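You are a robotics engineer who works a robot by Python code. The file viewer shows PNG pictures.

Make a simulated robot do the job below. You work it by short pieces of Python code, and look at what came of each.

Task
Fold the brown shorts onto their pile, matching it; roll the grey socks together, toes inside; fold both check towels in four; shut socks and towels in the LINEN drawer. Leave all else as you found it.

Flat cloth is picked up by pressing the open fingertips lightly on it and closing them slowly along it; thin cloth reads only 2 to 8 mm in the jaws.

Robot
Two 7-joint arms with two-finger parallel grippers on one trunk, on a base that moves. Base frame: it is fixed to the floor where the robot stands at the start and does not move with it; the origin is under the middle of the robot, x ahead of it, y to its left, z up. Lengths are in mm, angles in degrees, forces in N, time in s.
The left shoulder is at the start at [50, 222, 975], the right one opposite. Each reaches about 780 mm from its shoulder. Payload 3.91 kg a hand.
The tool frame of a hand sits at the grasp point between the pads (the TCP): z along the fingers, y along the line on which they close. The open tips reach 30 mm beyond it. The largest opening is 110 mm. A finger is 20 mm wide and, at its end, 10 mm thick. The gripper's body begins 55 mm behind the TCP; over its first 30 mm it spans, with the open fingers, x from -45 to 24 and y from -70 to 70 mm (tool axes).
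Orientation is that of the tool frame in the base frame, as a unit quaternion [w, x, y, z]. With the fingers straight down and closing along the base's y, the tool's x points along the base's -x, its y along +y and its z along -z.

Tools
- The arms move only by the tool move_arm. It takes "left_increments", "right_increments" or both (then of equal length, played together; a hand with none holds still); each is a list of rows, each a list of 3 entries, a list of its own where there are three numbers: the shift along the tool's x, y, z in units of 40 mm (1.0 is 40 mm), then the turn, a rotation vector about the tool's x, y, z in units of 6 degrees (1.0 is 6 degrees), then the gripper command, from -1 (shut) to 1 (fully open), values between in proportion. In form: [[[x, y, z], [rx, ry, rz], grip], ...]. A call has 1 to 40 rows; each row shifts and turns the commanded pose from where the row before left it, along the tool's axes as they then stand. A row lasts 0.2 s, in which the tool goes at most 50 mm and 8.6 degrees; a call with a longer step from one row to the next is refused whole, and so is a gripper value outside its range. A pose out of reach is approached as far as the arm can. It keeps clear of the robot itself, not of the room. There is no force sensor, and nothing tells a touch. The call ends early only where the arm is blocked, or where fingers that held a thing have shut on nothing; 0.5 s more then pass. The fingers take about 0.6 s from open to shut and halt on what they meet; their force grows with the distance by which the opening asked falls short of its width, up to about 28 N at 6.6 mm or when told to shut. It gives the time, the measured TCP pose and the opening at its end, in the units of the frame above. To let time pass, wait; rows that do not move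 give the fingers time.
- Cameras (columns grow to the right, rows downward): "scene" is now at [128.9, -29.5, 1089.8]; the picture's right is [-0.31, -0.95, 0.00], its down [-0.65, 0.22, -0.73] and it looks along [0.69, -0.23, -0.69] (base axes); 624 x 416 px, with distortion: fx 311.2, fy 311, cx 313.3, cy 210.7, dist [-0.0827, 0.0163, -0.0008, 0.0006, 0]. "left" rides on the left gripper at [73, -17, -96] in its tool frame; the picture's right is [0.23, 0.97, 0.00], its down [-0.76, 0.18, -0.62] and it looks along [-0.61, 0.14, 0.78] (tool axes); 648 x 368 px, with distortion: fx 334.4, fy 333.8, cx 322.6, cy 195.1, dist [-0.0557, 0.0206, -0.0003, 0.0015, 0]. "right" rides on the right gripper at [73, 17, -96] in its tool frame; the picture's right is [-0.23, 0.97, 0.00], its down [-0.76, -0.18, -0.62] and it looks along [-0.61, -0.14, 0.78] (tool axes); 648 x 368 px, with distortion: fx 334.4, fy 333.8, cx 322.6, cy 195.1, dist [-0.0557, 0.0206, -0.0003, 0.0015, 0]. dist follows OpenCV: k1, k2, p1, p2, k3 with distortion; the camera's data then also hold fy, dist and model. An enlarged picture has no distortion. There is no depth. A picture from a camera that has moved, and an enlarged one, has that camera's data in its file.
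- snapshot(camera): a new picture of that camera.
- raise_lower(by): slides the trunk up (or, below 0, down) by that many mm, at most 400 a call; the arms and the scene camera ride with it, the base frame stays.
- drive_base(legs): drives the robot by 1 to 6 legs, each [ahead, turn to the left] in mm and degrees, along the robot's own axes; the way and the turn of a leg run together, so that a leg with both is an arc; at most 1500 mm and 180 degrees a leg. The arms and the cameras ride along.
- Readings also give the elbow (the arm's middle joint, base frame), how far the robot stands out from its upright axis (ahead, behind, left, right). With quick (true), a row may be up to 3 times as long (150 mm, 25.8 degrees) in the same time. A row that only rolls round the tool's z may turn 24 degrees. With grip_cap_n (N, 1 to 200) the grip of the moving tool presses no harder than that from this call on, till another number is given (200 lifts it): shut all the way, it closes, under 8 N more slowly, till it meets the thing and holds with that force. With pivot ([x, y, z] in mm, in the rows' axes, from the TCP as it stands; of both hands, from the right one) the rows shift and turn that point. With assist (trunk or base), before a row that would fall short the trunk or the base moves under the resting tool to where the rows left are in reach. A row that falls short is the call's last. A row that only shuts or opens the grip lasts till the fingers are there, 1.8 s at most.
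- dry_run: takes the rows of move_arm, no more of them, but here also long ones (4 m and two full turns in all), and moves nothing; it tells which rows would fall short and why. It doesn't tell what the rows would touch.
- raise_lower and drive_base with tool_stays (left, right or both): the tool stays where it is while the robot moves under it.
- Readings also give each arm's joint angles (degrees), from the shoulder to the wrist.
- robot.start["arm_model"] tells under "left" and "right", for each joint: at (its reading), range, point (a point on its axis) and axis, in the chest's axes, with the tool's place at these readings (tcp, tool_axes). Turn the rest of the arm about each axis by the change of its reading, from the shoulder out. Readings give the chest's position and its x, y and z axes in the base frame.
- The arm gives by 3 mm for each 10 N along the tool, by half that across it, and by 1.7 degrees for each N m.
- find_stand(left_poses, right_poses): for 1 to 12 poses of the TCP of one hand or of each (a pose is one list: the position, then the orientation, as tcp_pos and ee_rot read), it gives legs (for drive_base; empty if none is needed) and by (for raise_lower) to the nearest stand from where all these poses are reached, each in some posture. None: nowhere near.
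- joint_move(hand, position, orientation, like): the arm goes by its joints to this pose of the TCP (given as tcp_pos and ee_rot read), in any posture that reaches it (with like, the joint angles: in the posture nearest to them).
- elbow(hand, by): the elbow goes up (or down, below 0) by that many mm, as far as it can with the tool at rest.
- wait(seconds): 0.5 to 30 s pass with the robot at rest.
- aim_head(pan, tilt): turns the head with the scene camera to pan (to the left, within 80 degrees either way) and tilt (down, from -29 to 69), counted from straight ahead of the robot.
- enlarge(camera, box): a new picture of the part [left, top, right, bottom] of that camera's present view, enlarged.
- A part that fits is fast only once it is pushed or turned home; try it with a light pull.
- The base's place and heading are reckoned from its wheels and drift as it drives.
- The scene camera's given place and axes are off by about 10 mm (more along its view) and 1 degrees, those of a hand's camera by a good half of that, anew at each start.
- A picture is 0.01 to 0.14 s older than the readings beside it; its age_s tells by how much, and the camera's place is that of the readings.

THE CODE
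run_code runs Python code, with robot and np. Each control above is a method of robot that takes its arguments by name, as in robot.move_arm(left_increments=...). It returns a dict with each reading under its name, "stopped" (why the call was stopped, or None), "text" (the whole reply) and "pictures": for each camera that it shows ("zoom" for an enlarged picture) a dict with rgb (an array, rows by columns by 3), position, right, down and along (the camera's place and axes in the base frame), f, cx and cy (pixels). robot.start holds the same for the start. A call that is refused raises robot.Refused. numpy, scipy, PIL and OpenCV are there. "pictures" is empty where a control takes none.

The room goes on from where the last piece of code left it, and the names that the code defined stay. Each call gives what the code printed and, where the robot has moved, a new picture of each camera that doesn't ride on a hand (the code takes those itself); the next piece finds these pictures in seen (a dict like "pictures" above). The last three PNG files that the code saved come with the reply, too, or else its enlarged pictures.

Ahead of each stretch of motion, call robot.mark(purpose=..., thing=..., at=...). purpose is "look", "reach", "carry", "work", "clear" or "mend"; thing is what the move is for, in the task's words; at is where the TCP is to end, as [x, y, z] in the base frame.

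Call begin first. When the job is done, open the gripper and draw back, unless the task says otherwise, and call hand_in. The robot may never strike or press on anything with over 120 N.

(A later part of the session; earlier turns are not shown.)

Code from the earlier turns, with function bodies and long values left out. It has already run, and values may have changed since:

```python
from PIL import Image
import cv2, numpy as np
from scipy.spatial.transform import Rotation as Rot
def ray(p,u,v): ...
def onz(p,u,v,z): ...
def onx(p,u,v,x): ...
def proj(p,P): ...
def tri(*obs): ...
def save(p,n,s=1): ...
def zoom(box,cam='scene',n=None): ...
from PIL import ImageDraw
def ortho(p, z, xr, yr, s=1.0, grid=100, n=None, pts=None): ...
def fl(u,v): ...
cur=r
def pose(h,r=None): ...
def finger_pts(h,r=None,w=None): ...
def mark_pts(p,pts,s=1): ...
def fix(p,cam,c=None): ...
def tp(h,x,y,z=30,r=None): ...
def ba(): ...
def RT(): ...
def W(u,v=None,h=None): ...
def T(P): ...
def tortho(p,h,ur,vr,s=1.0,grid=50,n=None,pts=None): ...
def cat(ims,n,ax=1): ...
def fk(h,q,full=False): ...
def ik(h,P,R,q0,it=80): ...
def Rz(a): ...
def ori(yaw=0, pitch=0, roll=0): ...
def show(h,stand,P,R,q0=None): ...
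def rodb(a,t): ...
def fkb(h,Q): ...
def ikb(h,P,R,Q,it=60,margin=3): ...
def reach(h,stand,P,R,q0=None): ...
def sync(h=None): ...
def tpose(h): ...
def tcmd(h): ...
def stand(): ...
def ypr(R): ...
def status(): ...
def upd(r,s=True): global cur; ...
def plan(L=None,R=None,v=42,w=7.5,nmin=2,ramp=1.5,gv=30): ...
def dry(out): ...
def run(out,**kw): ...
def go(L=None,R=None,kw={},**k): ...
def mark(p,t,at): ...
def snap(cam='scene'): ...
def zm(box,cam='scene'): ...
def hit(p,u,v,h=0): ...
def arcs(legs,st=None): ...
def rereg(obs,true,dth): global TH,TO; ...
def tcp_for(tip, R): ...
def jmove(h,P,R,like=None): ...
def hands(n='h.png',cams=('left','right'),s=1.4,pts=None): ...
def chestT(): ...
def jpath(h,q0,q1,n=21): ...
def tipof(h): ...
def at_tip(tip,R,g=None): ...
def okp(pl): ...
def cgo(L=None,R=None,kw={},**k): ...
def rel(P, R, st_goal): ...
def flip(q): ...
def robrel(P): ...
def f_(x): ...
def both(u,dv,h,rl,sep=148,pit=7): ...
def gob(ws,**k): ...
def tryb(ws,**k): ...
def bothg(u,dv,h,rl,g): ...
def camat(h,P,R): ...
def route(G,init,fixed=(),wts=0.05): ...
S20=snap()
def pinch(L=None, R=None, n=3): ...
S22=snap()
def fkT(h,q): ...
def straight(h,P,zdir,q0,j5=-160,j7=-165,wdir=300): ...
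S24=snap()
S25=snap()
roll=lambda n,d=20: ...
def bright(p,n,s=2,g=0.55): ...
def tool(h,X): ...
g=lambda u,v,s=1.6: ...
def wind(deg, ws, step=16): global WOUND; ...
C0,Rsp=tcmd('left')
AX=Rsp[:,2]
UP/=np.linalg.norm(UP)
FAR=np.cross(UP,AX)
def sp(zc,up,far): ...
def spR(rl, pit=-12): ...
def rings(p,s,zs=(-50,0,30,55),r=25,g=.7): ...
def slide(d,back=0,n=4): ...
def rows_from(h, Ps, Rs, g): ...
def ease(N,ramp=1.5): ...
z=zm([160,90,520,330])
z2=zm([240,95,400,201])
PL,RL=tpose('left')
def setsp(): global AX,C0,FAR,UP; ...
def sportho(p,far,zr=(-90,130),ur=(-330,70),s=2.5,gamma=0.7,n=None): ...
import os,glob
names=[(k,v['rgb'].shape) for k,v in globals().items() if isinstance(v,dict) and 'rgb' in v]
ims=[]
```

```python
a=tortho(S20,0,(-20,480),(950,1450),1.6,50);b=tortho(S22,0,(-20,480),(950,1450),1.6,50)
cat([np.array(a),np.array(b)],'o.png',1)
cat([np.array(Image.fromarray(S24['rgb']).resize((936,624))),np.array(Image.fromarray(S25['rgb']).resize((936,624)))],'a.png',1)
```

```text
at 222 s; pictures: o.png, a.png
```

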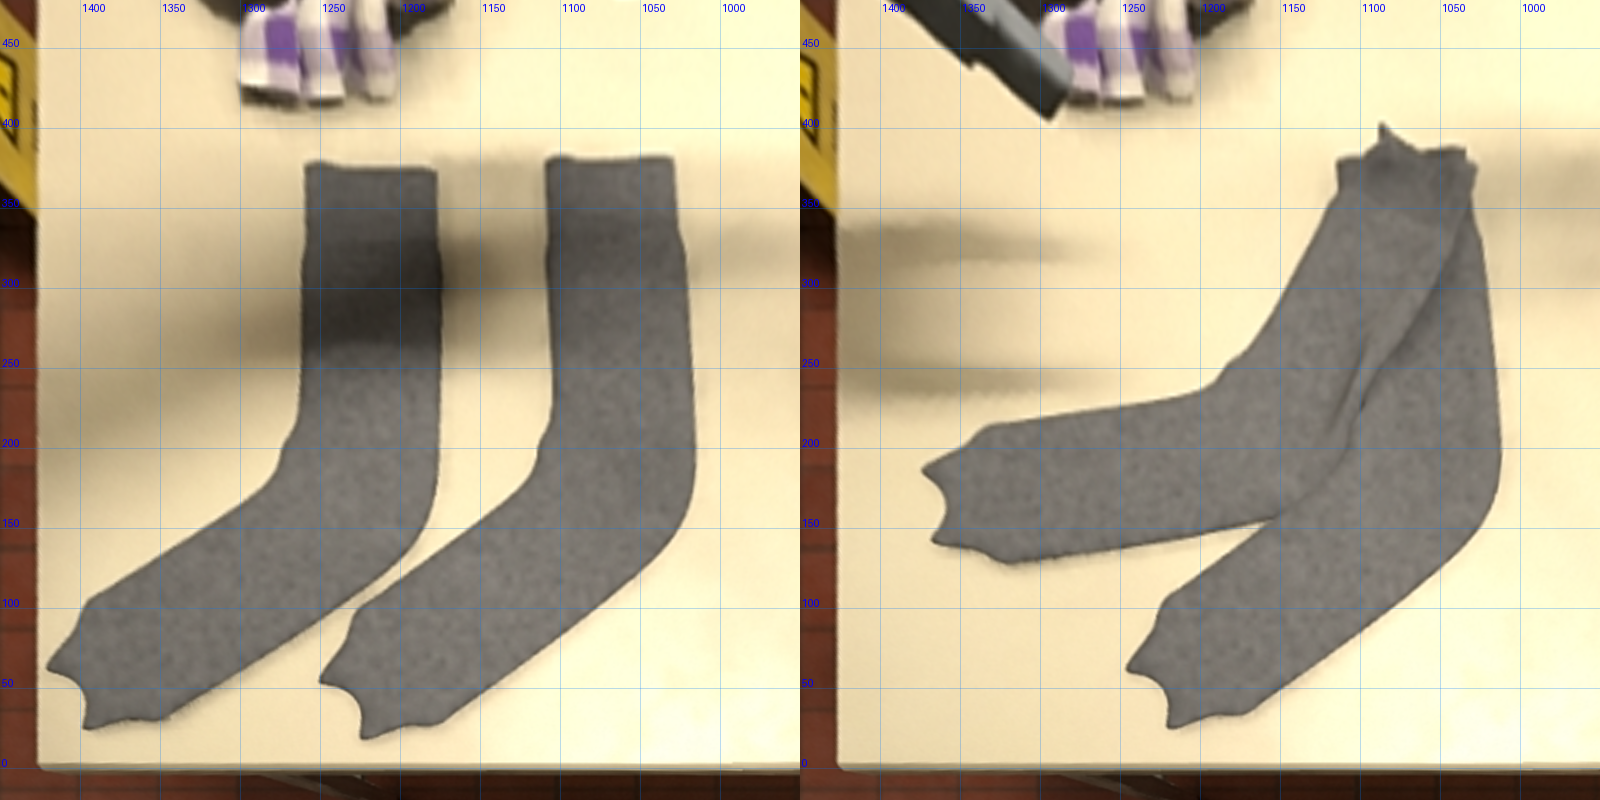

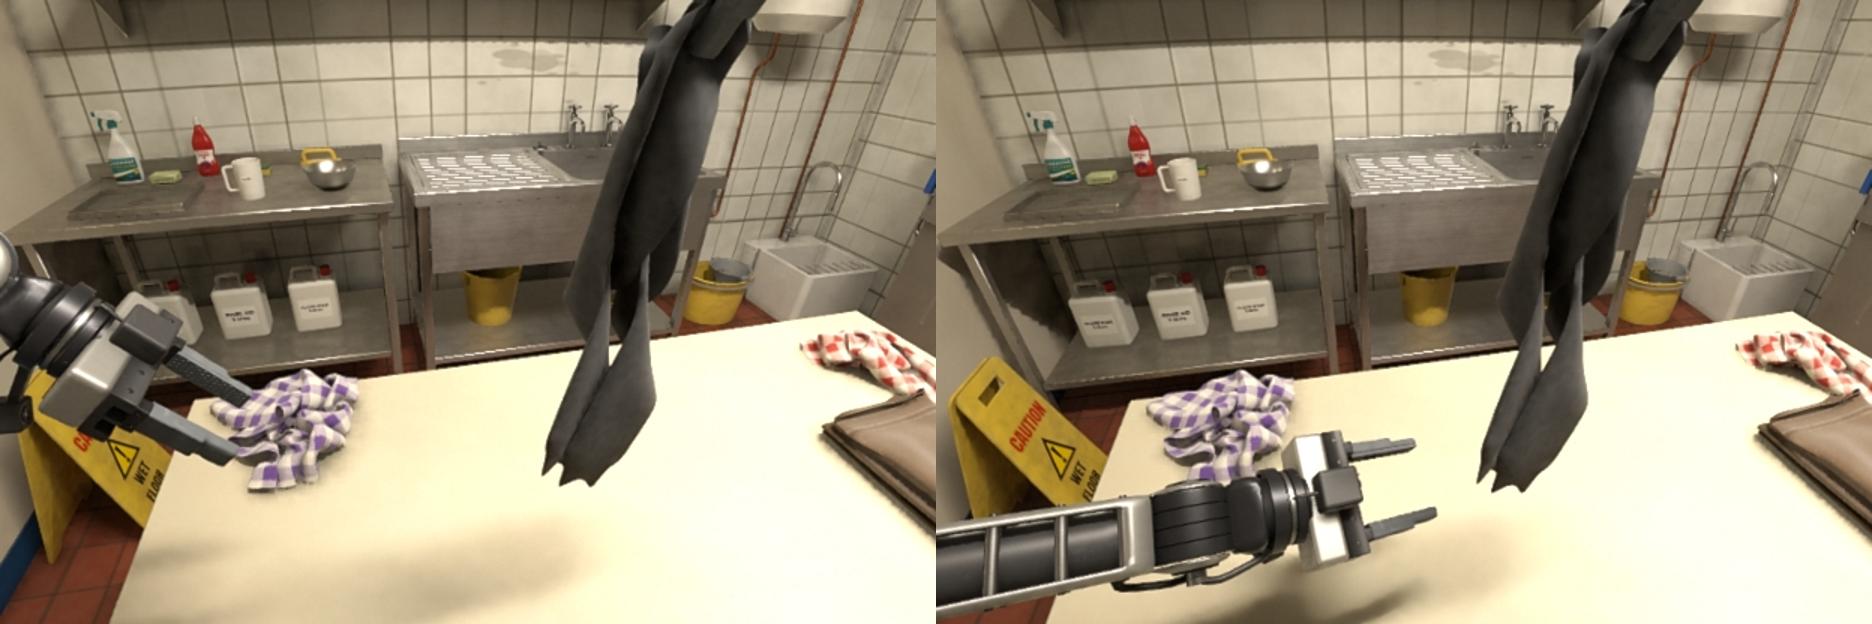

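```python
def spH(pit=0,yaw=0,rl=0):
    # right hand facing the left one: fingers along -AX, camera up; pit>0 points the fingers upward; yaw>0 turns them toward me
    z_=-AX;x_=UP;y_=np.cross(z_,x_);M=np.stack([x_,y_,z_],1)
    return Rot.from_rotvec(UP*np.radians(yaw)).as_matrix()@M@Rot.from_euler('y',pit,degrees=True).as_matrix()@Rz(rl)
print(spH(10)[:,2],spH(0,10)[:,2],spH()[:,1])
for P_,R_ in((sp(150,-140,-25),spH(0)),(sp(0,-70,-35),spH(5)),(sp(0,-170,-35),spH(5))):
    show('right',stand(),P_,R_,cur['right_joint angles'])
pl=plan(R=[(sp(150,-140,-25),spH(0),44)]);print(okp(pl))
mark('mend','grey socks',sp(150,-140,-25));run(pl);status()
ps=hands('h.png',cams=('right',),s=2)
z=zm([200,90,560,330]);bright(z,'z.png',1.6,0.7)
```

```text
[-0.25  0.95  0.2 ] [-0.42  0.91  0.03] [0.97 0.25 0.  ]
right [264.26 884.33 296.6 ] q [  78.   55.  -93.   68.   -0.   92. -105.] err 0 0 sh [-145.  891.  409.] el [ 37. 658. 367.] wr [313. 701. 291.]
right [ 217.02 1024.84  370.92] q [  84.   54.  -93.   97.    7.   63. -102.] err 0 0 sh [-145.  891.  409.] el [ 44. 661. 387.] wr [265. 842. 349.]
right [ 216.28 1027.65  270.97] q [  71.   50.  -94.   90.    3.   66. -113.] err 0 0 sh [-145.  891.  409.] el [ 50. 675. 341.] wr [264. 845. 249.]
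True
t 224.6 stand [-193.7, 1113.6, -0.3, 1230.0] stopped: None
  left [ 251.62 1031.65  440.5 ] ypr [108.16 -86.33  63.29] w 3.6 cmd-meas [-0.23  0.12  0.4 ] q [100.  34. -94. 110. -18.  -0.  -1.] el [ 111.02 1488.73  452.  ]
  right [264.91 883.86 296.6 ] ypr [-75.24 -91.42   0.23] w 44.6 cmd-meas [-0.65  0.48 -0.  ] q [  74.   55.  -88.   66.   -3.   93. -104.] el [ 34.79 662.01 360.  ]
at 225 s; pictures: scene, h.png, z.png
```

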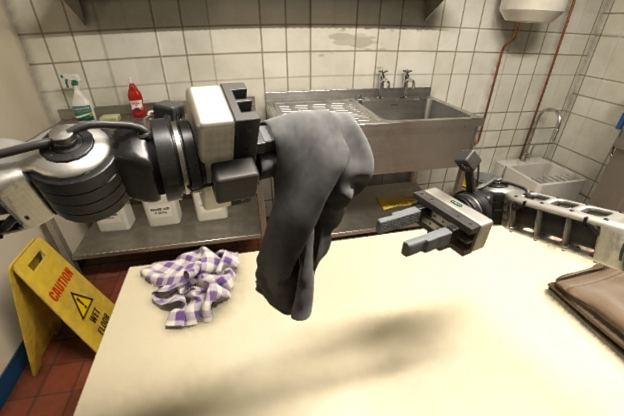

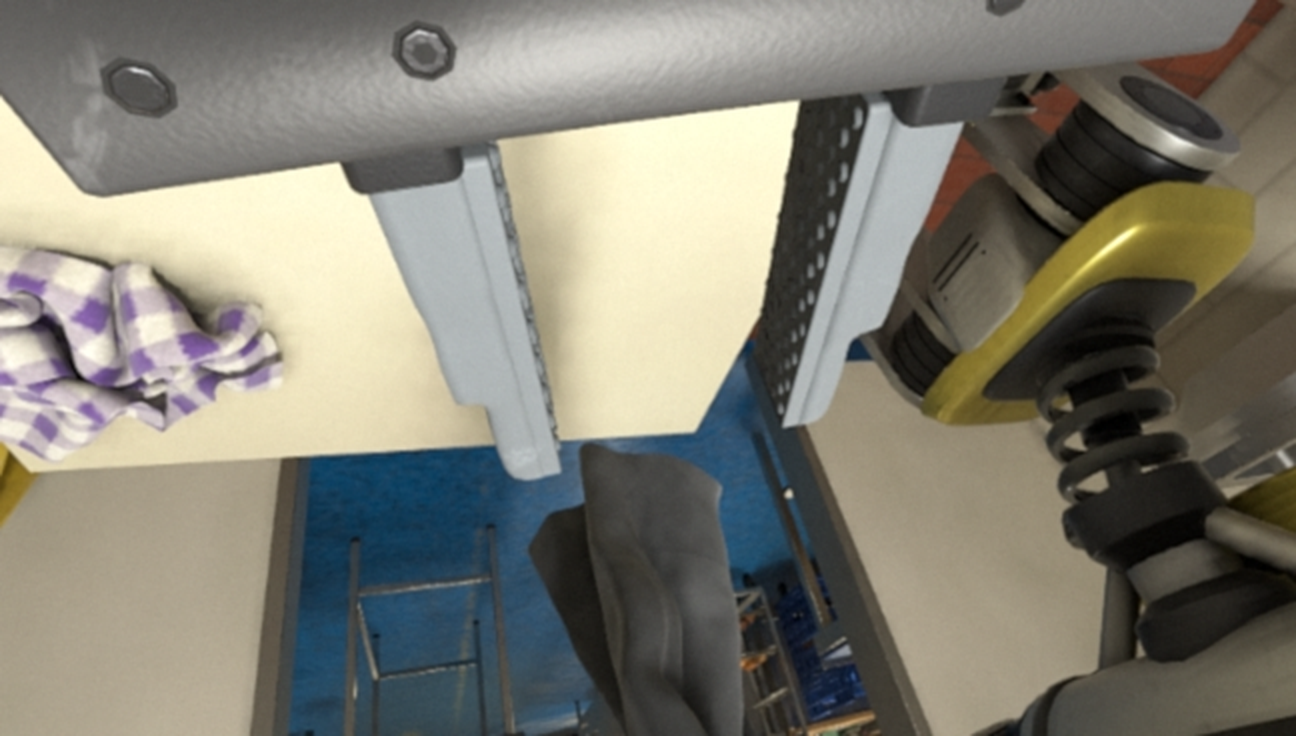

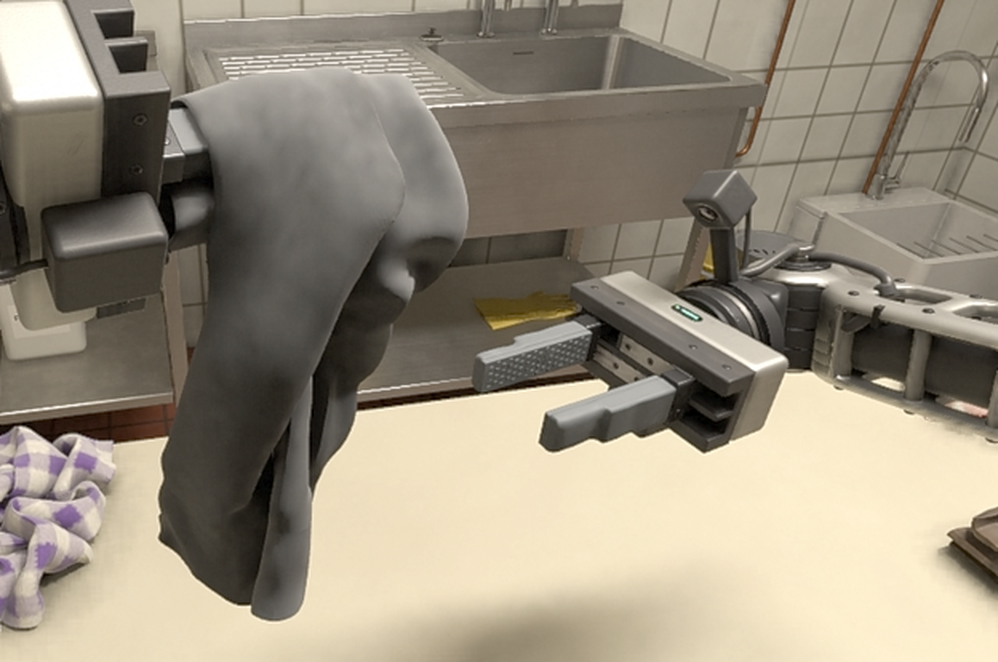

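```python
pr=ps['right']
zr=zm([200,0,480,160],'right');bright(zr,'a.png',1.8,0.6)
zs=zm([235,190,385,325]);bright(zs,'z.png',1.8,0.55)
print(zr['rgb'].shape,zs['rgb'].shape)
def insp(Pb): 
    d=T(Pb)-C0;return np.array([d@AX,d@UP,d@FAR])
print(insp(zr['position']),insp(zs['position']))
```

```text
(372, 648, 3) (414, 624, 3)
[239.56 -65.31  -6.  ] [-128.24  102.41 -271.92]
at 225 s; pictures: a.png, z.png
```

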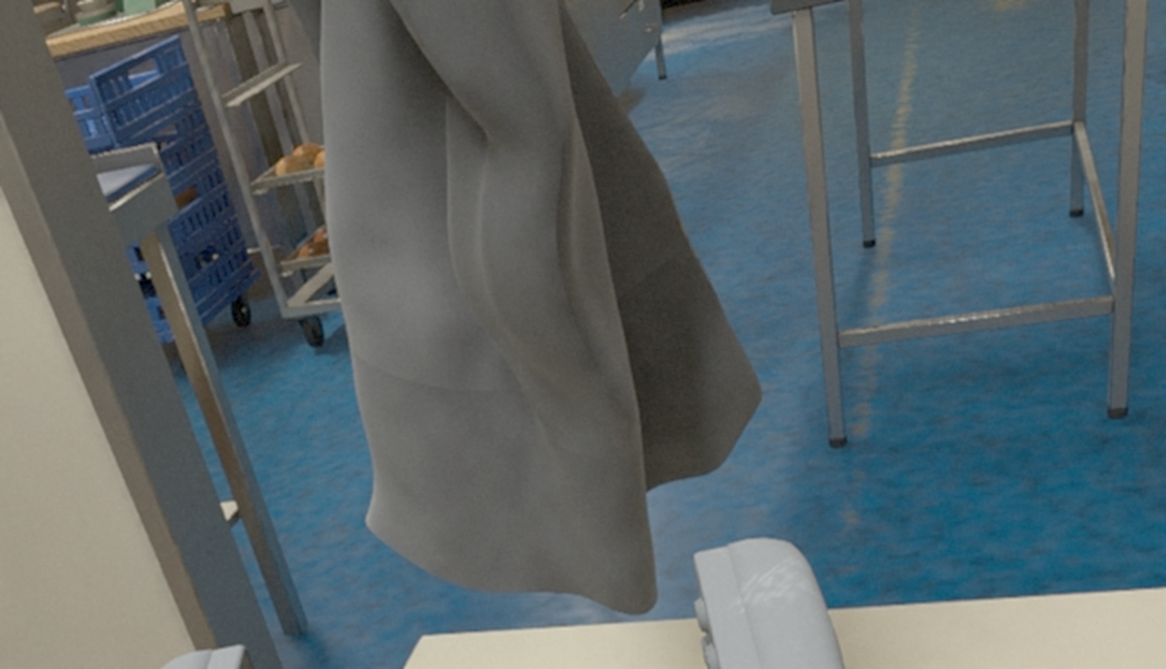

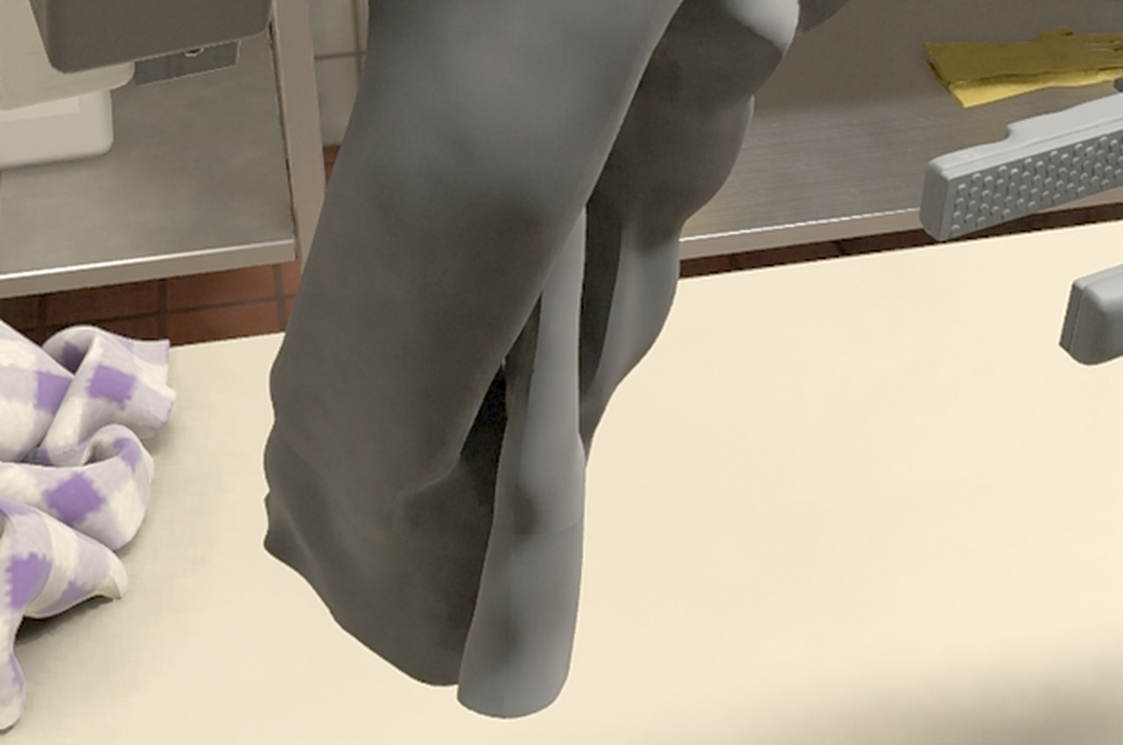

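```python
def tr(a,b,s=1.8):
    X,e=tri((zr,a[0]/s,a[1]/s),(zs,b[0]/s,b[1]/s));return insp(X).round(),e
print('X near corner',tr((368,523),(505,712)))
print('X near cuff line',tr((352,355),(530,530)))
for a in((762,395),(720,470)):
    for b in((266,545),(335,620),(440,685)): print(a,b,tr(a,b))
for a in((650,610),):
    o,d=ray(zr,a[0]/1.8,a[1]/1.8);print([insp(o+d*k).round() for k in(220,250,280,310)])
for a in((322,50),(560,10),(762,395)):
    o,d=ray(zr,a[0]/1.8,a[1]/1.8);print([insp(o+d*k).round() for k in(220,250,280,310)])
```

```text
X near corner (array([ -27., -187.,  -62.]), [2.0, 2.0])
X near cuff line (array([ -18., -148.,  -53.]), [2.4, 2.4])
(762, 395) (266, 545) (array([ -56., -195.,   21.]), [5.2, 5.2])
(762, 395) (335, 620) (array([ -48., -200.,   12.]), [16.9, 16.9])
(762, 395) (440, 685) (array([ -33., -200.,   -0.]), [29.4, 29.4])
(720, 470) (266, 545) (array([ -54., -203.,   16.]), [4.0, 4.0])
(720, 470) (335, 620) (array([ -46., -208.,    7.]), [7.9, 7.9])
(720, 470) (440, 685) (array([ -31., -209.,   -5.]), [21.0, 21.0])
[array([  50., -177.,   -7.]), array([  24., -193.,   -7.]), array([  -1., -208.,   -8.]), array([ -27., -223.,   -8.])]
[array([ 24., -94., -38.]), array([ -6., -98., -43.]), array([ -35., -102.,  -47.]), array([ -64., -106.,  -51.])]
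[array([ 22., -97.,  -5.]), array([  -8., -101.,   -5.]), array([ -38., -105.,   -4.]), array([ -67., -110.,   -4.])]
[array([  38., -151.,   15.]), array([  11., -163.,   18.]), array([ -17., -175.,   21.]), array([ -44., -186.,   24.])]
at 225 s; pictures: none, as the robot has not moved
```

```python
mark('mend','grey socks',sp(120,-60,-52))
cgo(R=[(sp(120,-60,-52),spH(10),30)]);status()
pr=snap('right');bright(pr,'h.png',2,0.6)
zr=zm([180,0,480,170],'right');bright(zr,'a.png',1.8,0.6)
zs=zm([250,105,430,225]);bright(zs,'z.png',1.8,0.55)
```

```text
t 225.9 stand [-193.6, 1113.6, -0.3, 1229.8] stopped: None
  left [ 251.7  1031.76  440.5 ] ypr [108.16 -86.33  63.29] w 3.6 cmd-meas [-0.31  0.    0.4 ] q [100.  34. -94. 110. -18.  -0.  -1.] el [ 111.02 1488.73  452.  ]
  right [231.22 904.39 377.1 ] ypr [ -75.29 -101.6     0.22] w 31.4 cmd-meas [-0.1  -0.16  0.33] q [ 76.  62. -84.  84.   7.  85. -98.] el [  5.34 639.41 375.  ]
at 226 s; pictures: scene, h.png, a.png, z.png
```

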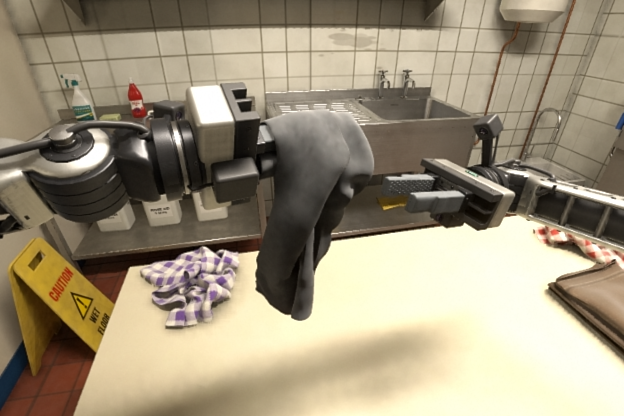

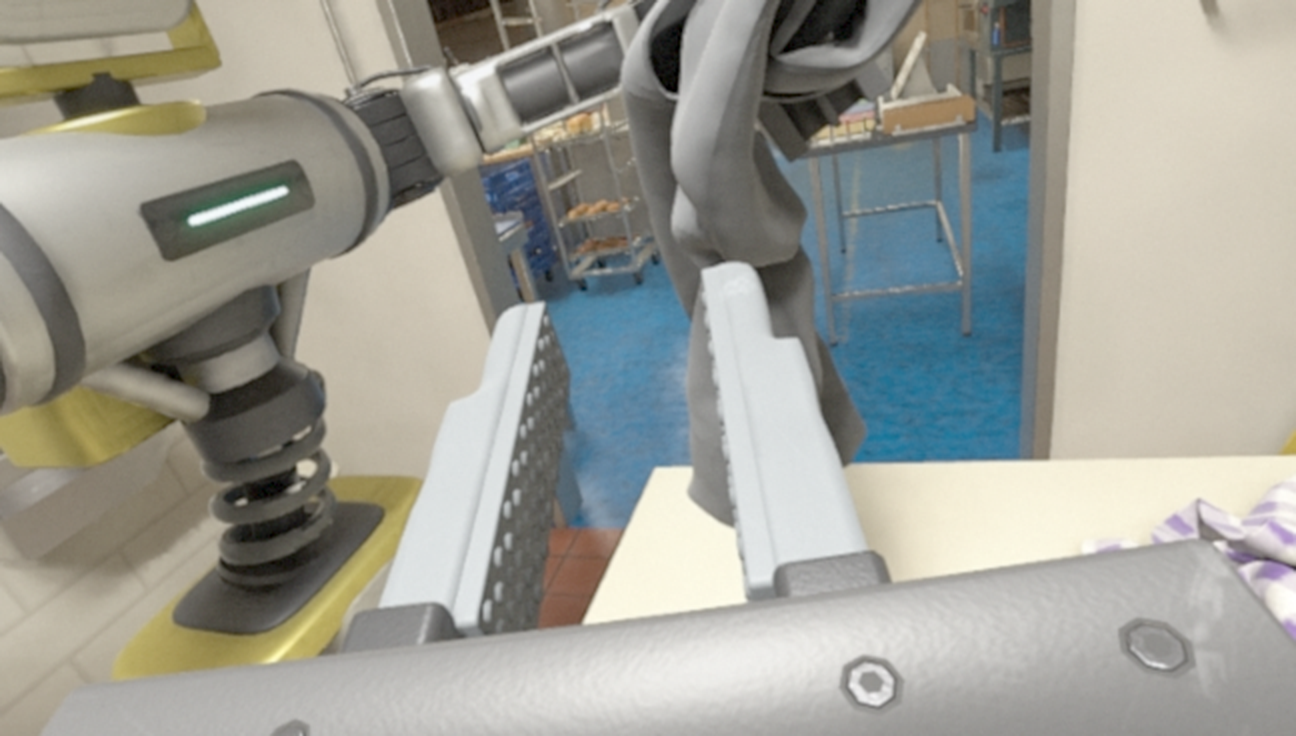

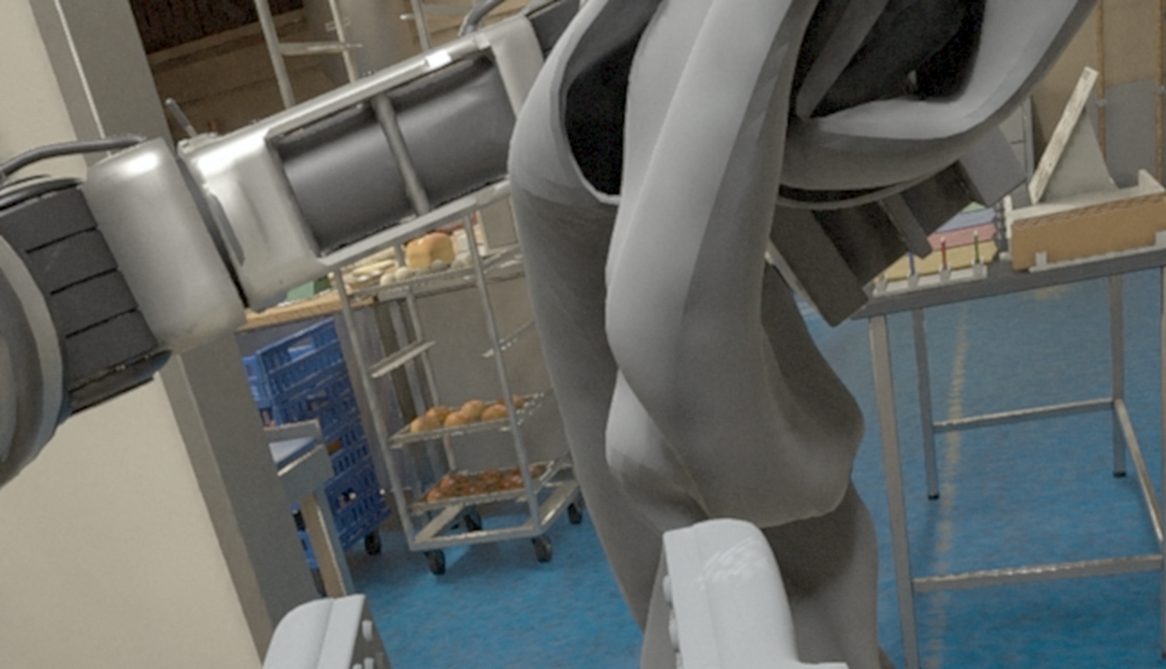

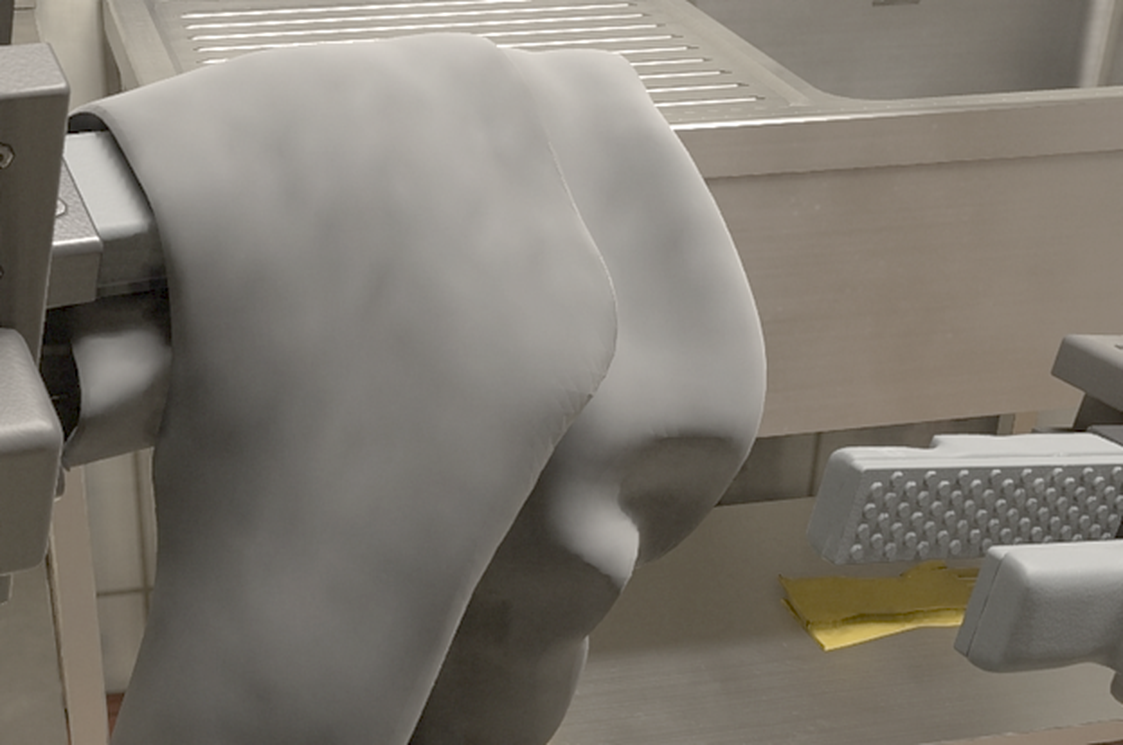

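```python
def dens(c,n=40):
    c=np.array(c,float);return np.vstack([np.linspace(a,b,n) for a,b in zip(c[:-1],c[1:])])
def match(a,curve,pa=None,pb=None,s=1.8):
    pa=pa or zr;pb=pb or zs
    best=min(((tri((pa,a[0]/s,a[1]/s),(pb,b[0]/s,b[1]/s)),tuple(b)) for b in dens(curve,12)),key=lambda x:x[0][1][0])
    return insp(best[0][0]).round(),best[0][1][0],np.round(best[1])
rimY=[(505,55),(545,125),(565,185),(605,260),(616,320),(605,375),(560,435),(510,525),(470,595),(412,740)]
for a in((605,10),(570,70),(562,110),(572,160),(612,200),(605,260),(600,330),(600,420),(620,520)): print('Y',a,match(a,rimY))
rimX=[(625,55),(660,115),(705,180),(745,265),(765,350),(755,440),(715,510),(640,565)]
for a in((730,10),(690,100),(650,200),(620,290),(630,360),(670,430)): print('X',a,match(a,rimX))
print('bump',tr((620,450),(625,545)))
for a in((628,100),(625,180),(510,170),(545,360),(600,540)):
    o,d=ray(zr,a[0]/1.8,a[1]/1.8);print(a,[insp(o+d*k).round() for k in(170,190,210,230)])
```

```text
Y (605, 10) (array([ 33.,   4., -32.]), 0.2, array([594., 240.]))
Y (570, 70) (array([ 33.,  -2., -37.]), 0.1, array([610., 287.]))
Y (562, 110) (array([ 33.,  -6., -39.]), 0.1, array([616., 320.]))
Y (572, 160) (array([ 32., -12., -39.]), 0.1, array([609., 355.]))
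Y (612, 200) (array([ 35., -18., -35.]), 0.2, array([605., 375.]))
Y (605, 260) (array([ 25., -26., -38.]), 0.1, array([555., 443.]))
Y (600, 330) (array([ 16., -37., -41.]), 0.2, array([515., 517.]))
Y (600, 420) (array([  4., -54., -44.]), 0.2, array([454., 635.]))
Y (620, 520) (array([ -3., -73., -44.]), 0.5, array([412., 740.]))
X (730, 10) (array([ 67.,  -0., -19.]), 0.2, array([723., 219.]))
X (690, 100) (array([ 69.,  -7., -25.]), 0.1, array([745., 265.]))
X (650, 200) (array([ 69., -16., -31.]), 0.0, array([760., 327.]))
X (620, 290) (array([ 67., -24., -36.]), 0.3, array([761., 383.]))
X (630, 360) (array([ 66., -33., -36.]), 0.1, array([756., 432.]))
X (670, 430) (array([ 66., -42., -33.]), 0.0, array([737., 472.]))
bump (array([ 40., -49., -40.]), [1.3, 1.3])
(628, 100) [array([ 51.,  -6., -31.]), array([ 31.,  -7., -31.]), array([ 11.,  -7., -30.]), array([ -9.,  -8., -30.])]
(625, 180) [array([ 51., -15., -33.]), array([ 31., -16., -33.]), array([ 11., -18., -33.]), array([ -9., -19., -33.])]
(510, 170) [array([ 51., -11., -46.]), array([ 31., -12., -48.]), array([ 11., -12., -49.]), array([ -8., -13., -51.])]
(545, 360) [array([ 54., -33., -47.]), array([ 34., -36., -49.]), array([ 15., -40., -50.]), array([ -5., -44., -52.])]
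(600, 540) [array([ 60., -56., -44.]), array([ 41., -62., -46.]), array([ 22., -68., -47.]), array([  3., -75., -48.])]
at 226 s; pictures: none, as the robot has not moved
```

```python
Rr=spH(5,-5)
mark('mend','grey socks',sp(35,-14,-47))
cgo(R=[at_tip(sp(72,-16,-60),Rr,26),at_tip(sp(52,-11,-56),Rr,26),at_tip(sp(42,-11,-46),Rr,26),at_tip(sp(20,-11,-46),Rr,26),at_tip(sp(6,-11,-47),Rr,26)],v=[30,14,10,12,12]);status()
zr=zm([170,20,490,240],'right');bright(zr,'a.png',1.8,0.6)
zs=zm([250,105,430,225]);bright(zs,'z.png',1.8,0.55)
```

```text
t 228.1 stand [-193.6, 1113.6, -0.3, 1233.1] stopped: None
  left [ 251.7  1031.76  440.6 ] ypr [108.1  -86.3   63.21] w 3.6 cmd-meas [-0.31  0.    0.3 ] q [ 99.  34. -94. 110. -18.  -0.  -1.] el [ 111.02 1488.73  453.  ]
  right [212.74 985.3  425.8 ] ypr [-80.09 -96.54  -0.25] w 26.4 cmd-meas [-0.35 -0.33  0.45] q [ 82.  63. -82. 101.   3.  62. -91.] el [  5.51 638.43 395.  ]
at 229 s; pictures: scene, a.png, z.png
```

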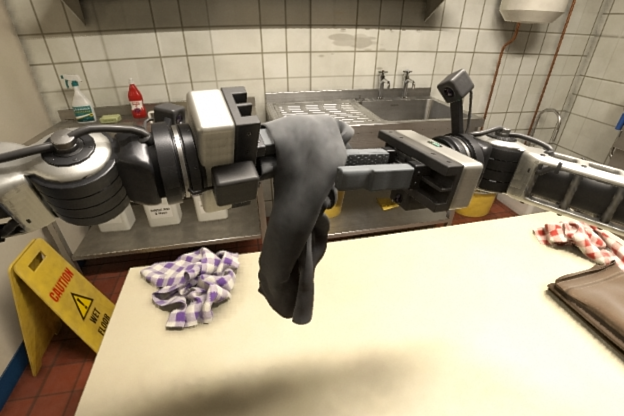

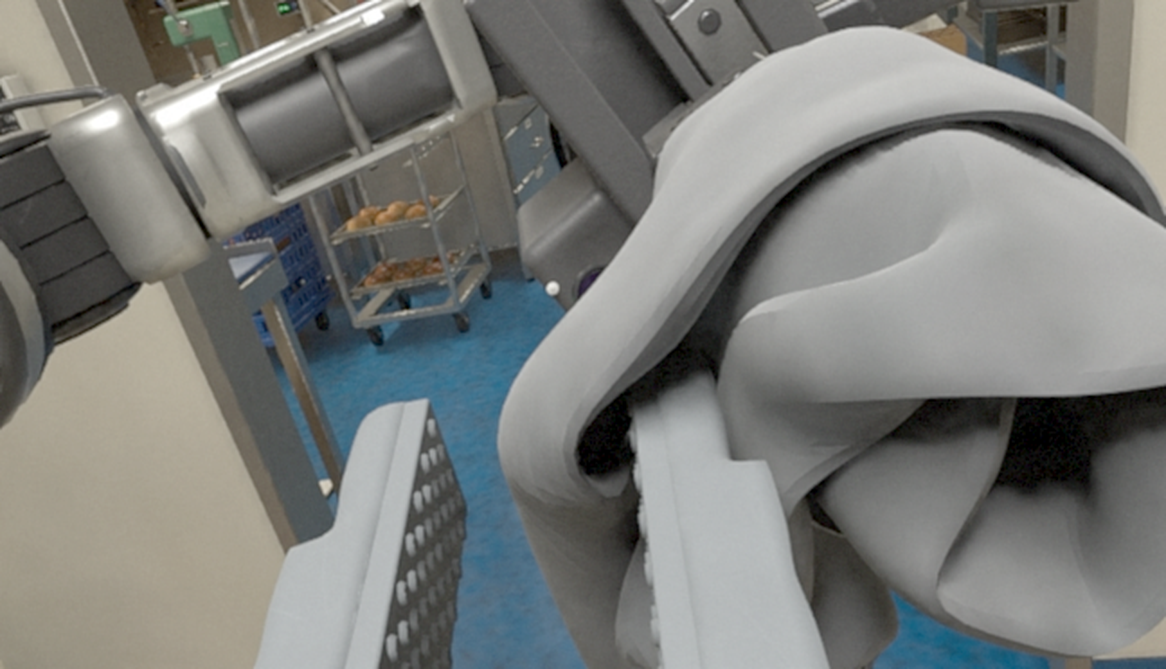

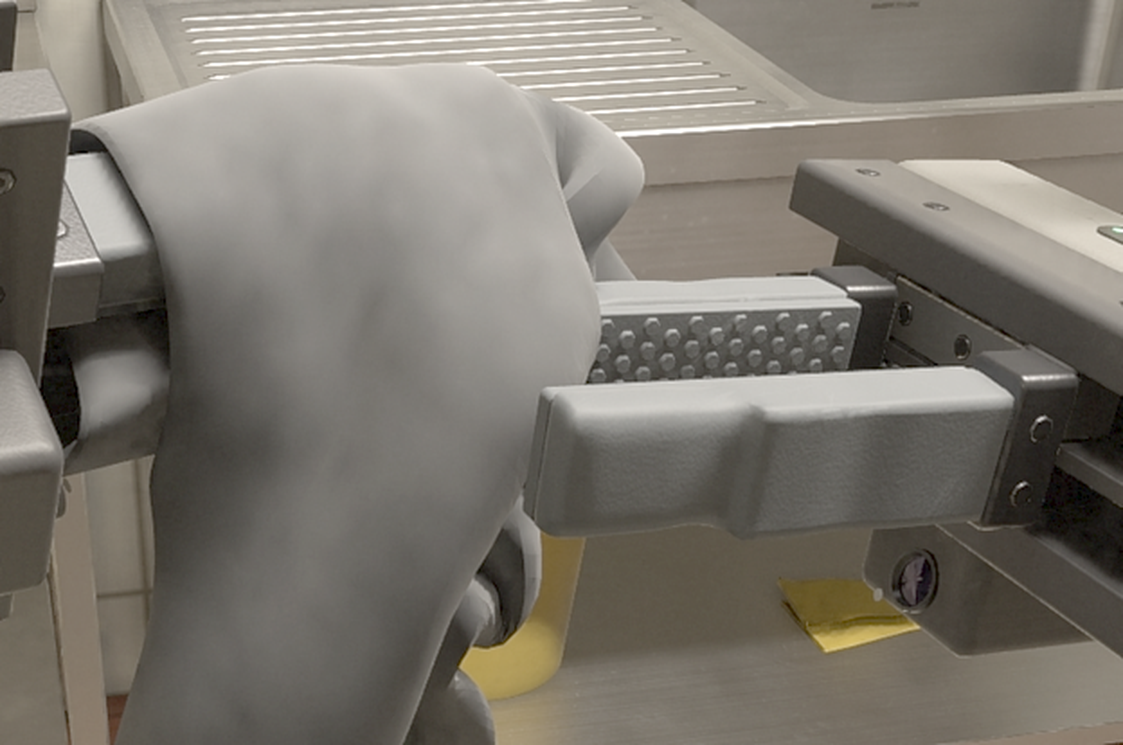

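```python
mark('mend','grey socks',sp(36,-14,-42))
pinch(R=5*FAR,n=3);print('w',cur['right_width'])
PLc,RLc=tcmd('left');PRc,RRc=tcmd('right')
t=ease(10)
L_=rows_from('left',[PLc]*11,[RLc@Rz(50*min(1,s_*2.2)) for s_ in t],np.array([0]+[10]*10))
R_=rows_from('right',[PRc+AX*32*np.clip((s_-.3)/.7,0,1) for s_ in t],[RRc]*11,0)
run({'left':L_,'right':R_});status()
zr=zm([170,20,560,280],'right');bright(zr,'a.png',1.6,0.6)
zs=zm([250,105,430,225]);bright(zs,'z.png',1.8,0.55)
zl=zm([150,20,500,280],'left');bright(zl,'b.png',1.6,0.6)
```

```text
w 5.0
t 232.1 stand [-193.6, 1113.6, -0.3, 1233.1] stopped: None
  left [ 251.64 1031.55  440.9 ] ypr [105.11 -88.34  13.21] w 9.2 cmd-meas [-0.25  0.22 -0.  ] q [ 99.  34. -94. 110. -43.  -0. -26.] el [ 112.   1488.91  452.  ]
  right [225.79 955.85 425.8 ] ypr [-80.05 -96.36   0.16] w 5.0 cmd-meas [-0.43 -0.55 -0.48] q [ 82.  64. -81.  96.   3.  68. -90.] el [  2.92 635.93 395.  ]
at 234 s; pictures: scene, a.png, z.png, b.png
```

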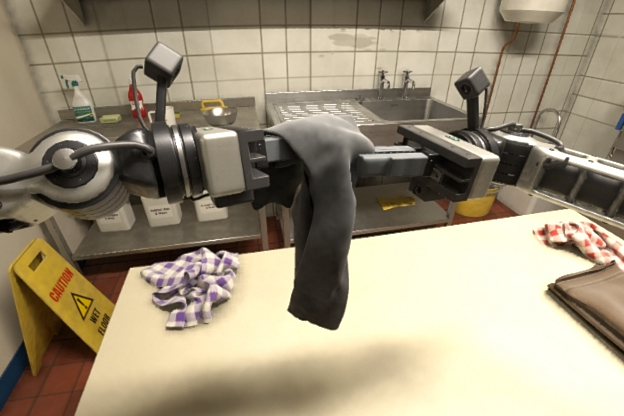

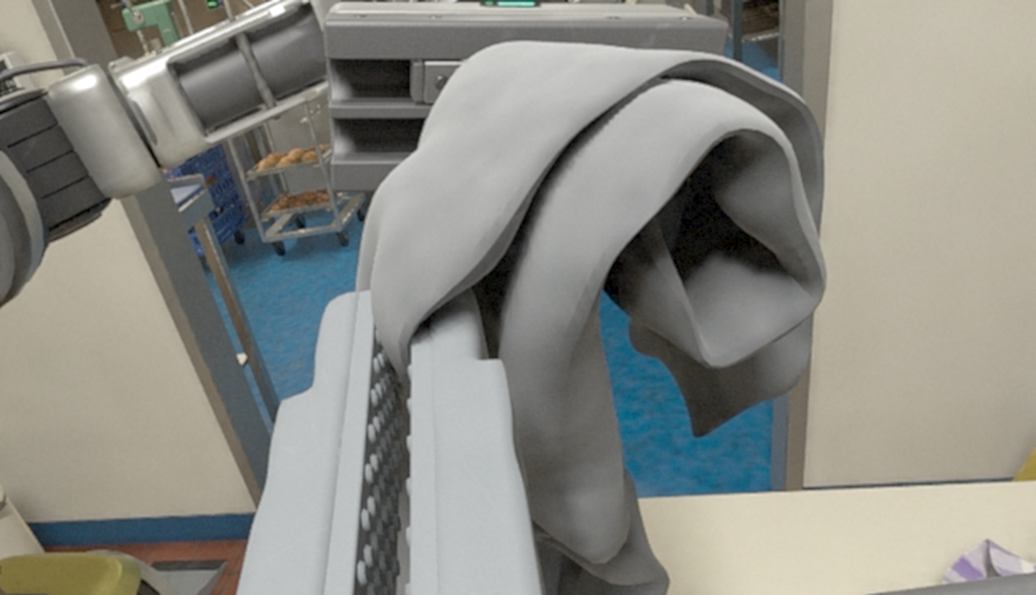

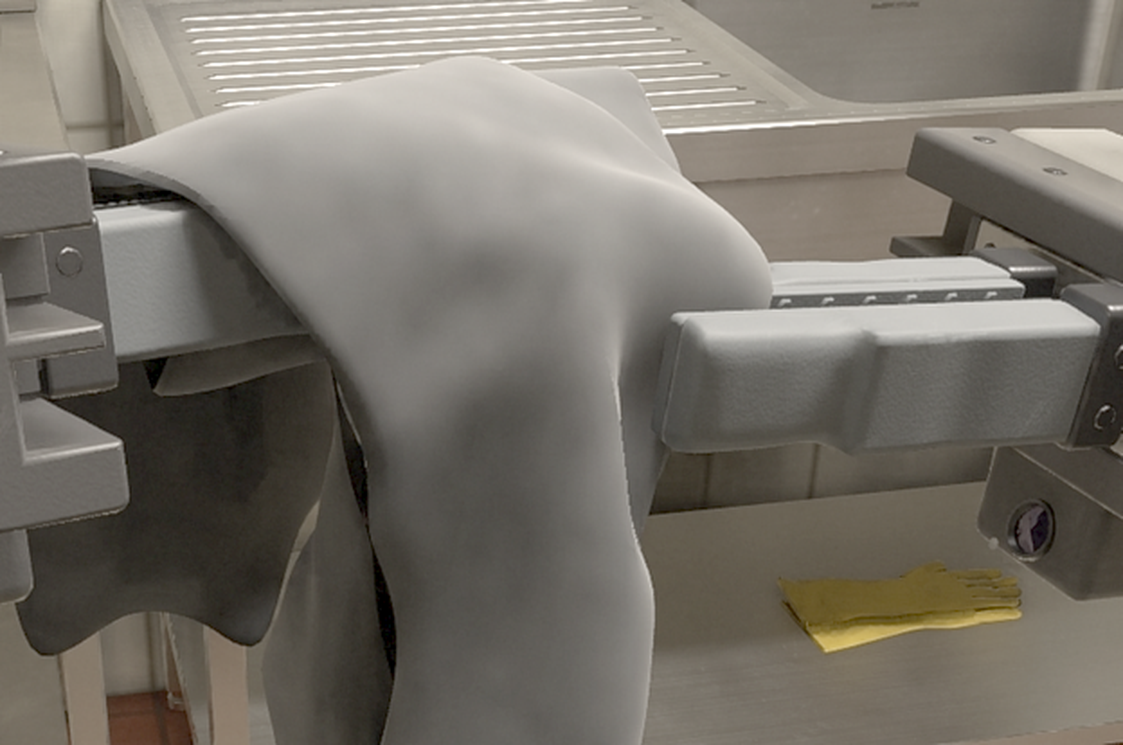

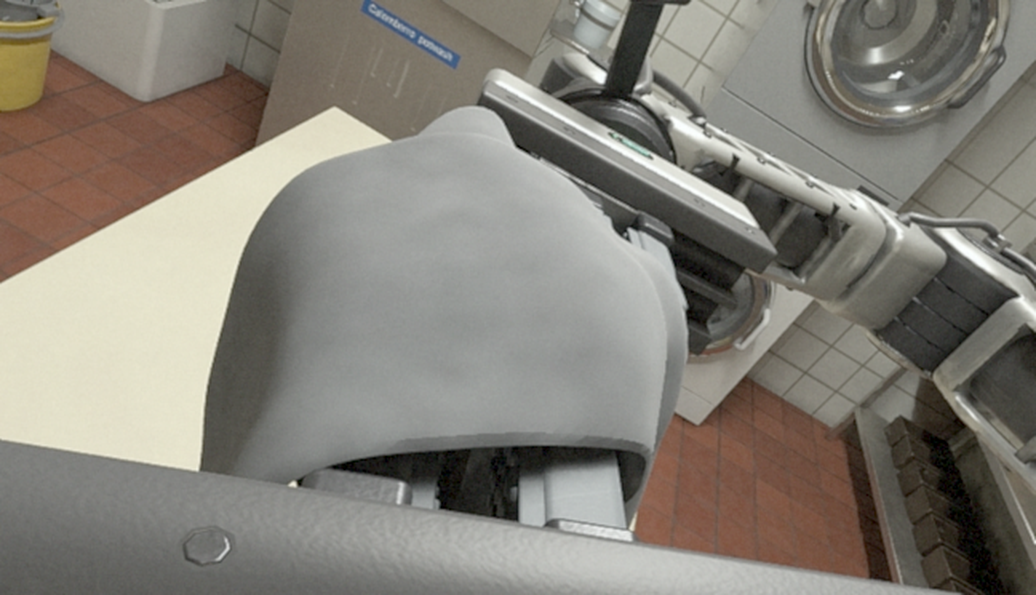

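```python
def tr2(pa,a,sa,pb,b,sb):
    X,e=tri((pa,a[0]/sa,a[1]/sa),(pb,b[0]/sb,b[1]/sb));return insp(X).round(),e
for a in((697,435),(635,345)):
    for b in((35,652),(255,645)): print(a,b,tr2(zr,a,1.6,zs,b,1.8))
for a in((712,365),(640,310),(820,300),(660,225)):
    o,d=ray(zr,a[0]/1.6,a[1]/1.6);print(a,[insp(o+d*k).round() for k in(110,130,150,180,210)])
print('tool x',[round(float(tpose('left')[1][:,0]@a),2) for a in(UP,FAR)])
z3=zm([245,125,335,185]);bright(z3,'z.png',1.8,0.45)
z4=zm([380,50,500,220],'right');bright(z4,'a.png',1.6,0.5)
z5=zm([235,160,415,340]);bright(z5,'b.png',1.6,0.55)
```

```text
(697, 435) (35, 652) (array([ -36., -102.,   44.]), [9.6, 9.6])
(697, 435) (255, 645) (array([ -3., -87.,  26.]), [2.6, 2.6])
(635, 345) (35, 652) (array([-47., -79.,  24.]), [0.4, 0.4])
(635, 345) (255, 645) (array([-14., -67.,  10.]), [10.4, 10.4])
(712, 365) [array([78., -6.,  0.]), array([ 62., -17.,   6.]), array([ 47., -28.,  13.]), array([ 23., -44.,  22.]), array([ -0., -61.,  31.])]
(640, 310) [array([71.,  1., -7.]), array([54., -9., -2.]), array([ 37., -19.,   3.]), array([ 12., -33.,  10.]), array([-14., -47.,  17.])]
(820, 300) [array([79.,  1., 14.]), array([64., -9., 22.]), array([ 49., -18.,  31.]), array([ 26., -32.,  44.]), array([  3., -47.,  57.])]
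(660, 225) [array([67., 11., -2.]), array([50.,  3.,  3.]), array([32., -5.,  9.]), array([  6., -16.,  17.]), array([-21., -28.,  26.])]
tool x [0.97, 0.23]
at 234 s; pictures: z.png, a.png, b.png
```

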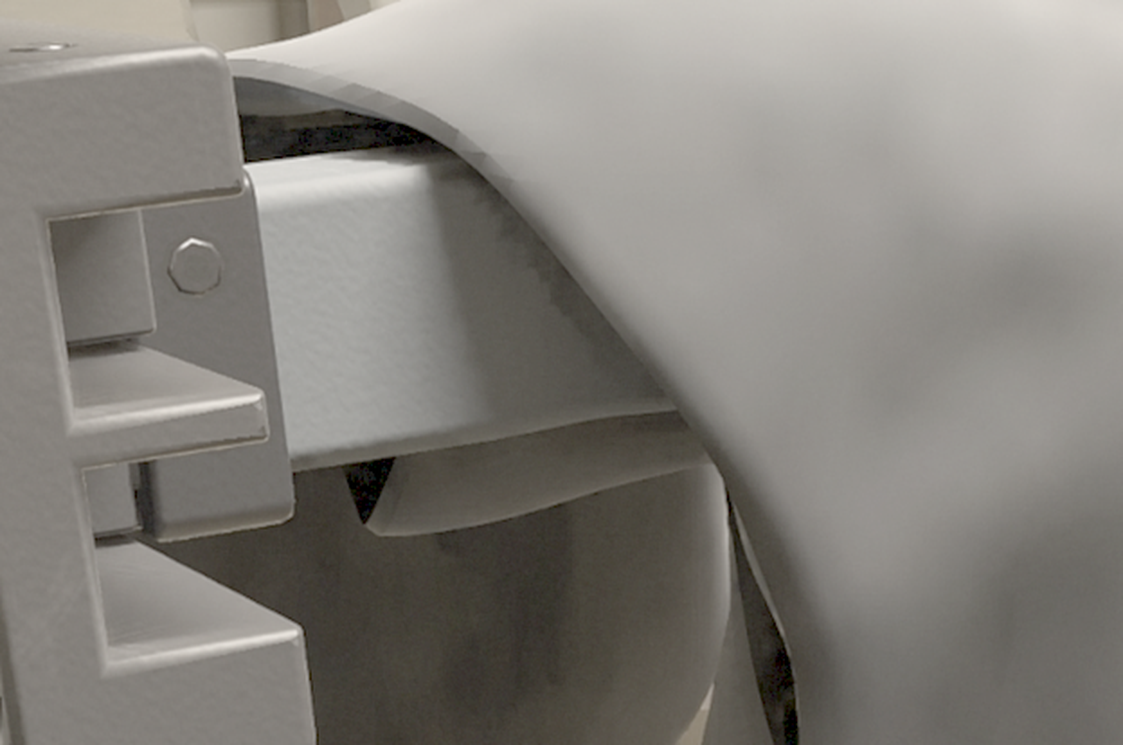

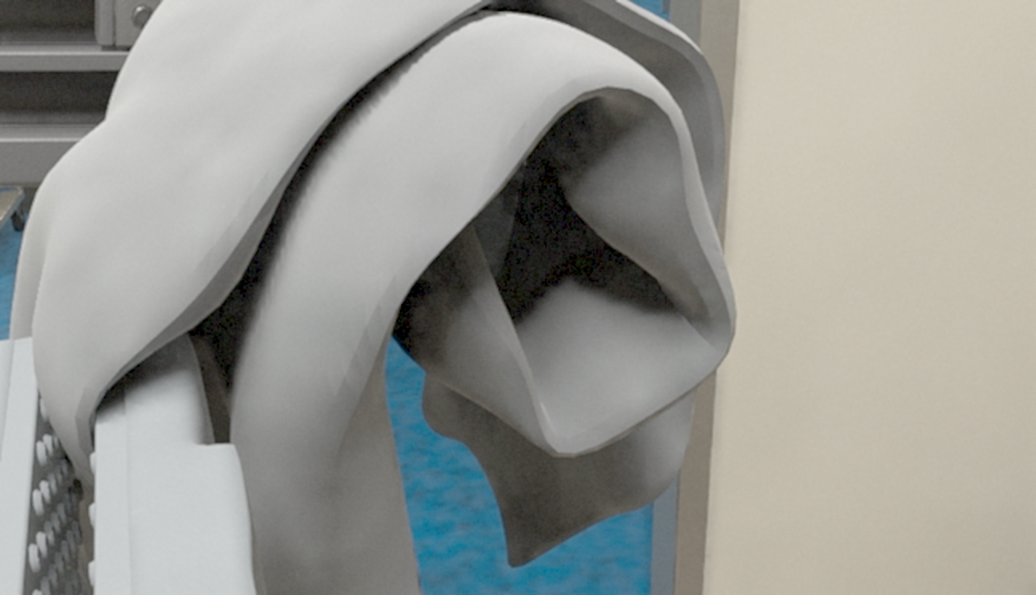

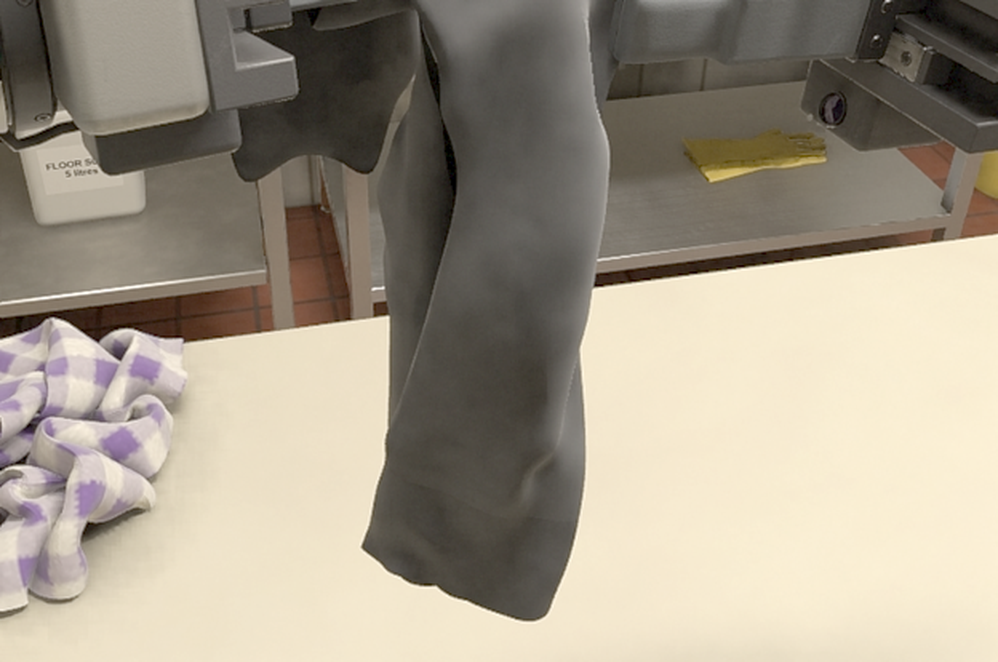

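```python
PLc,RLc=tcmd('left');PRc,RRc=tcmd('right')
t=ease(7)
L_=rows_from('left',[PLc]*10,[RLc]*2+[RLc@Rz(-80*s_) for s_ in t],0)
R_=rows_from('right',[PRc]*2+[PRc+AX*6*s_ for s_ in t],[RRc]*10,0)
mark('mend','grey socks',R_[1][-1]*0+0 if False else PRc+6*AX)
run({'left':L_,'right':R_});status()
def three():
    global zr,zs,zl
    zr=zm([170,20,560,280],'right');bright(zr,'a.png',1.6,0.6)
    zs=zm([220,95,460,255]);bright(zs,'z.png',1.8,0.55)
    zl=zm([100,0,560,300],'left');bright(zl,'b.png',1.5,0.6)
three()
```

```text
t 240.8 stand [-193.6, 1113.6, -0.3, 1233.1] stopped: None
  left [ 251.82 1031.68  440.7 ] ypr [-100.24   65.05   86.22] w 3.0 cmd-meas [-0.43  0.08  0.2 ] q [ 99.  34. -94. 110.  -3.   0.  13.] el [ 112.   1488.91  451.  ]
  right [227.32 949.62 425.2 ] ypr [-80.05 -96.36   0.16] w 5.0 cmd-meas [-0.44 -0.12 -0.06] q [ 82.  64. -81.  95.   3.  70. -90.] el [  0.95 635.57 395.  ]
at 242 s; pictures: scene, a.png, z.png, b.png
```

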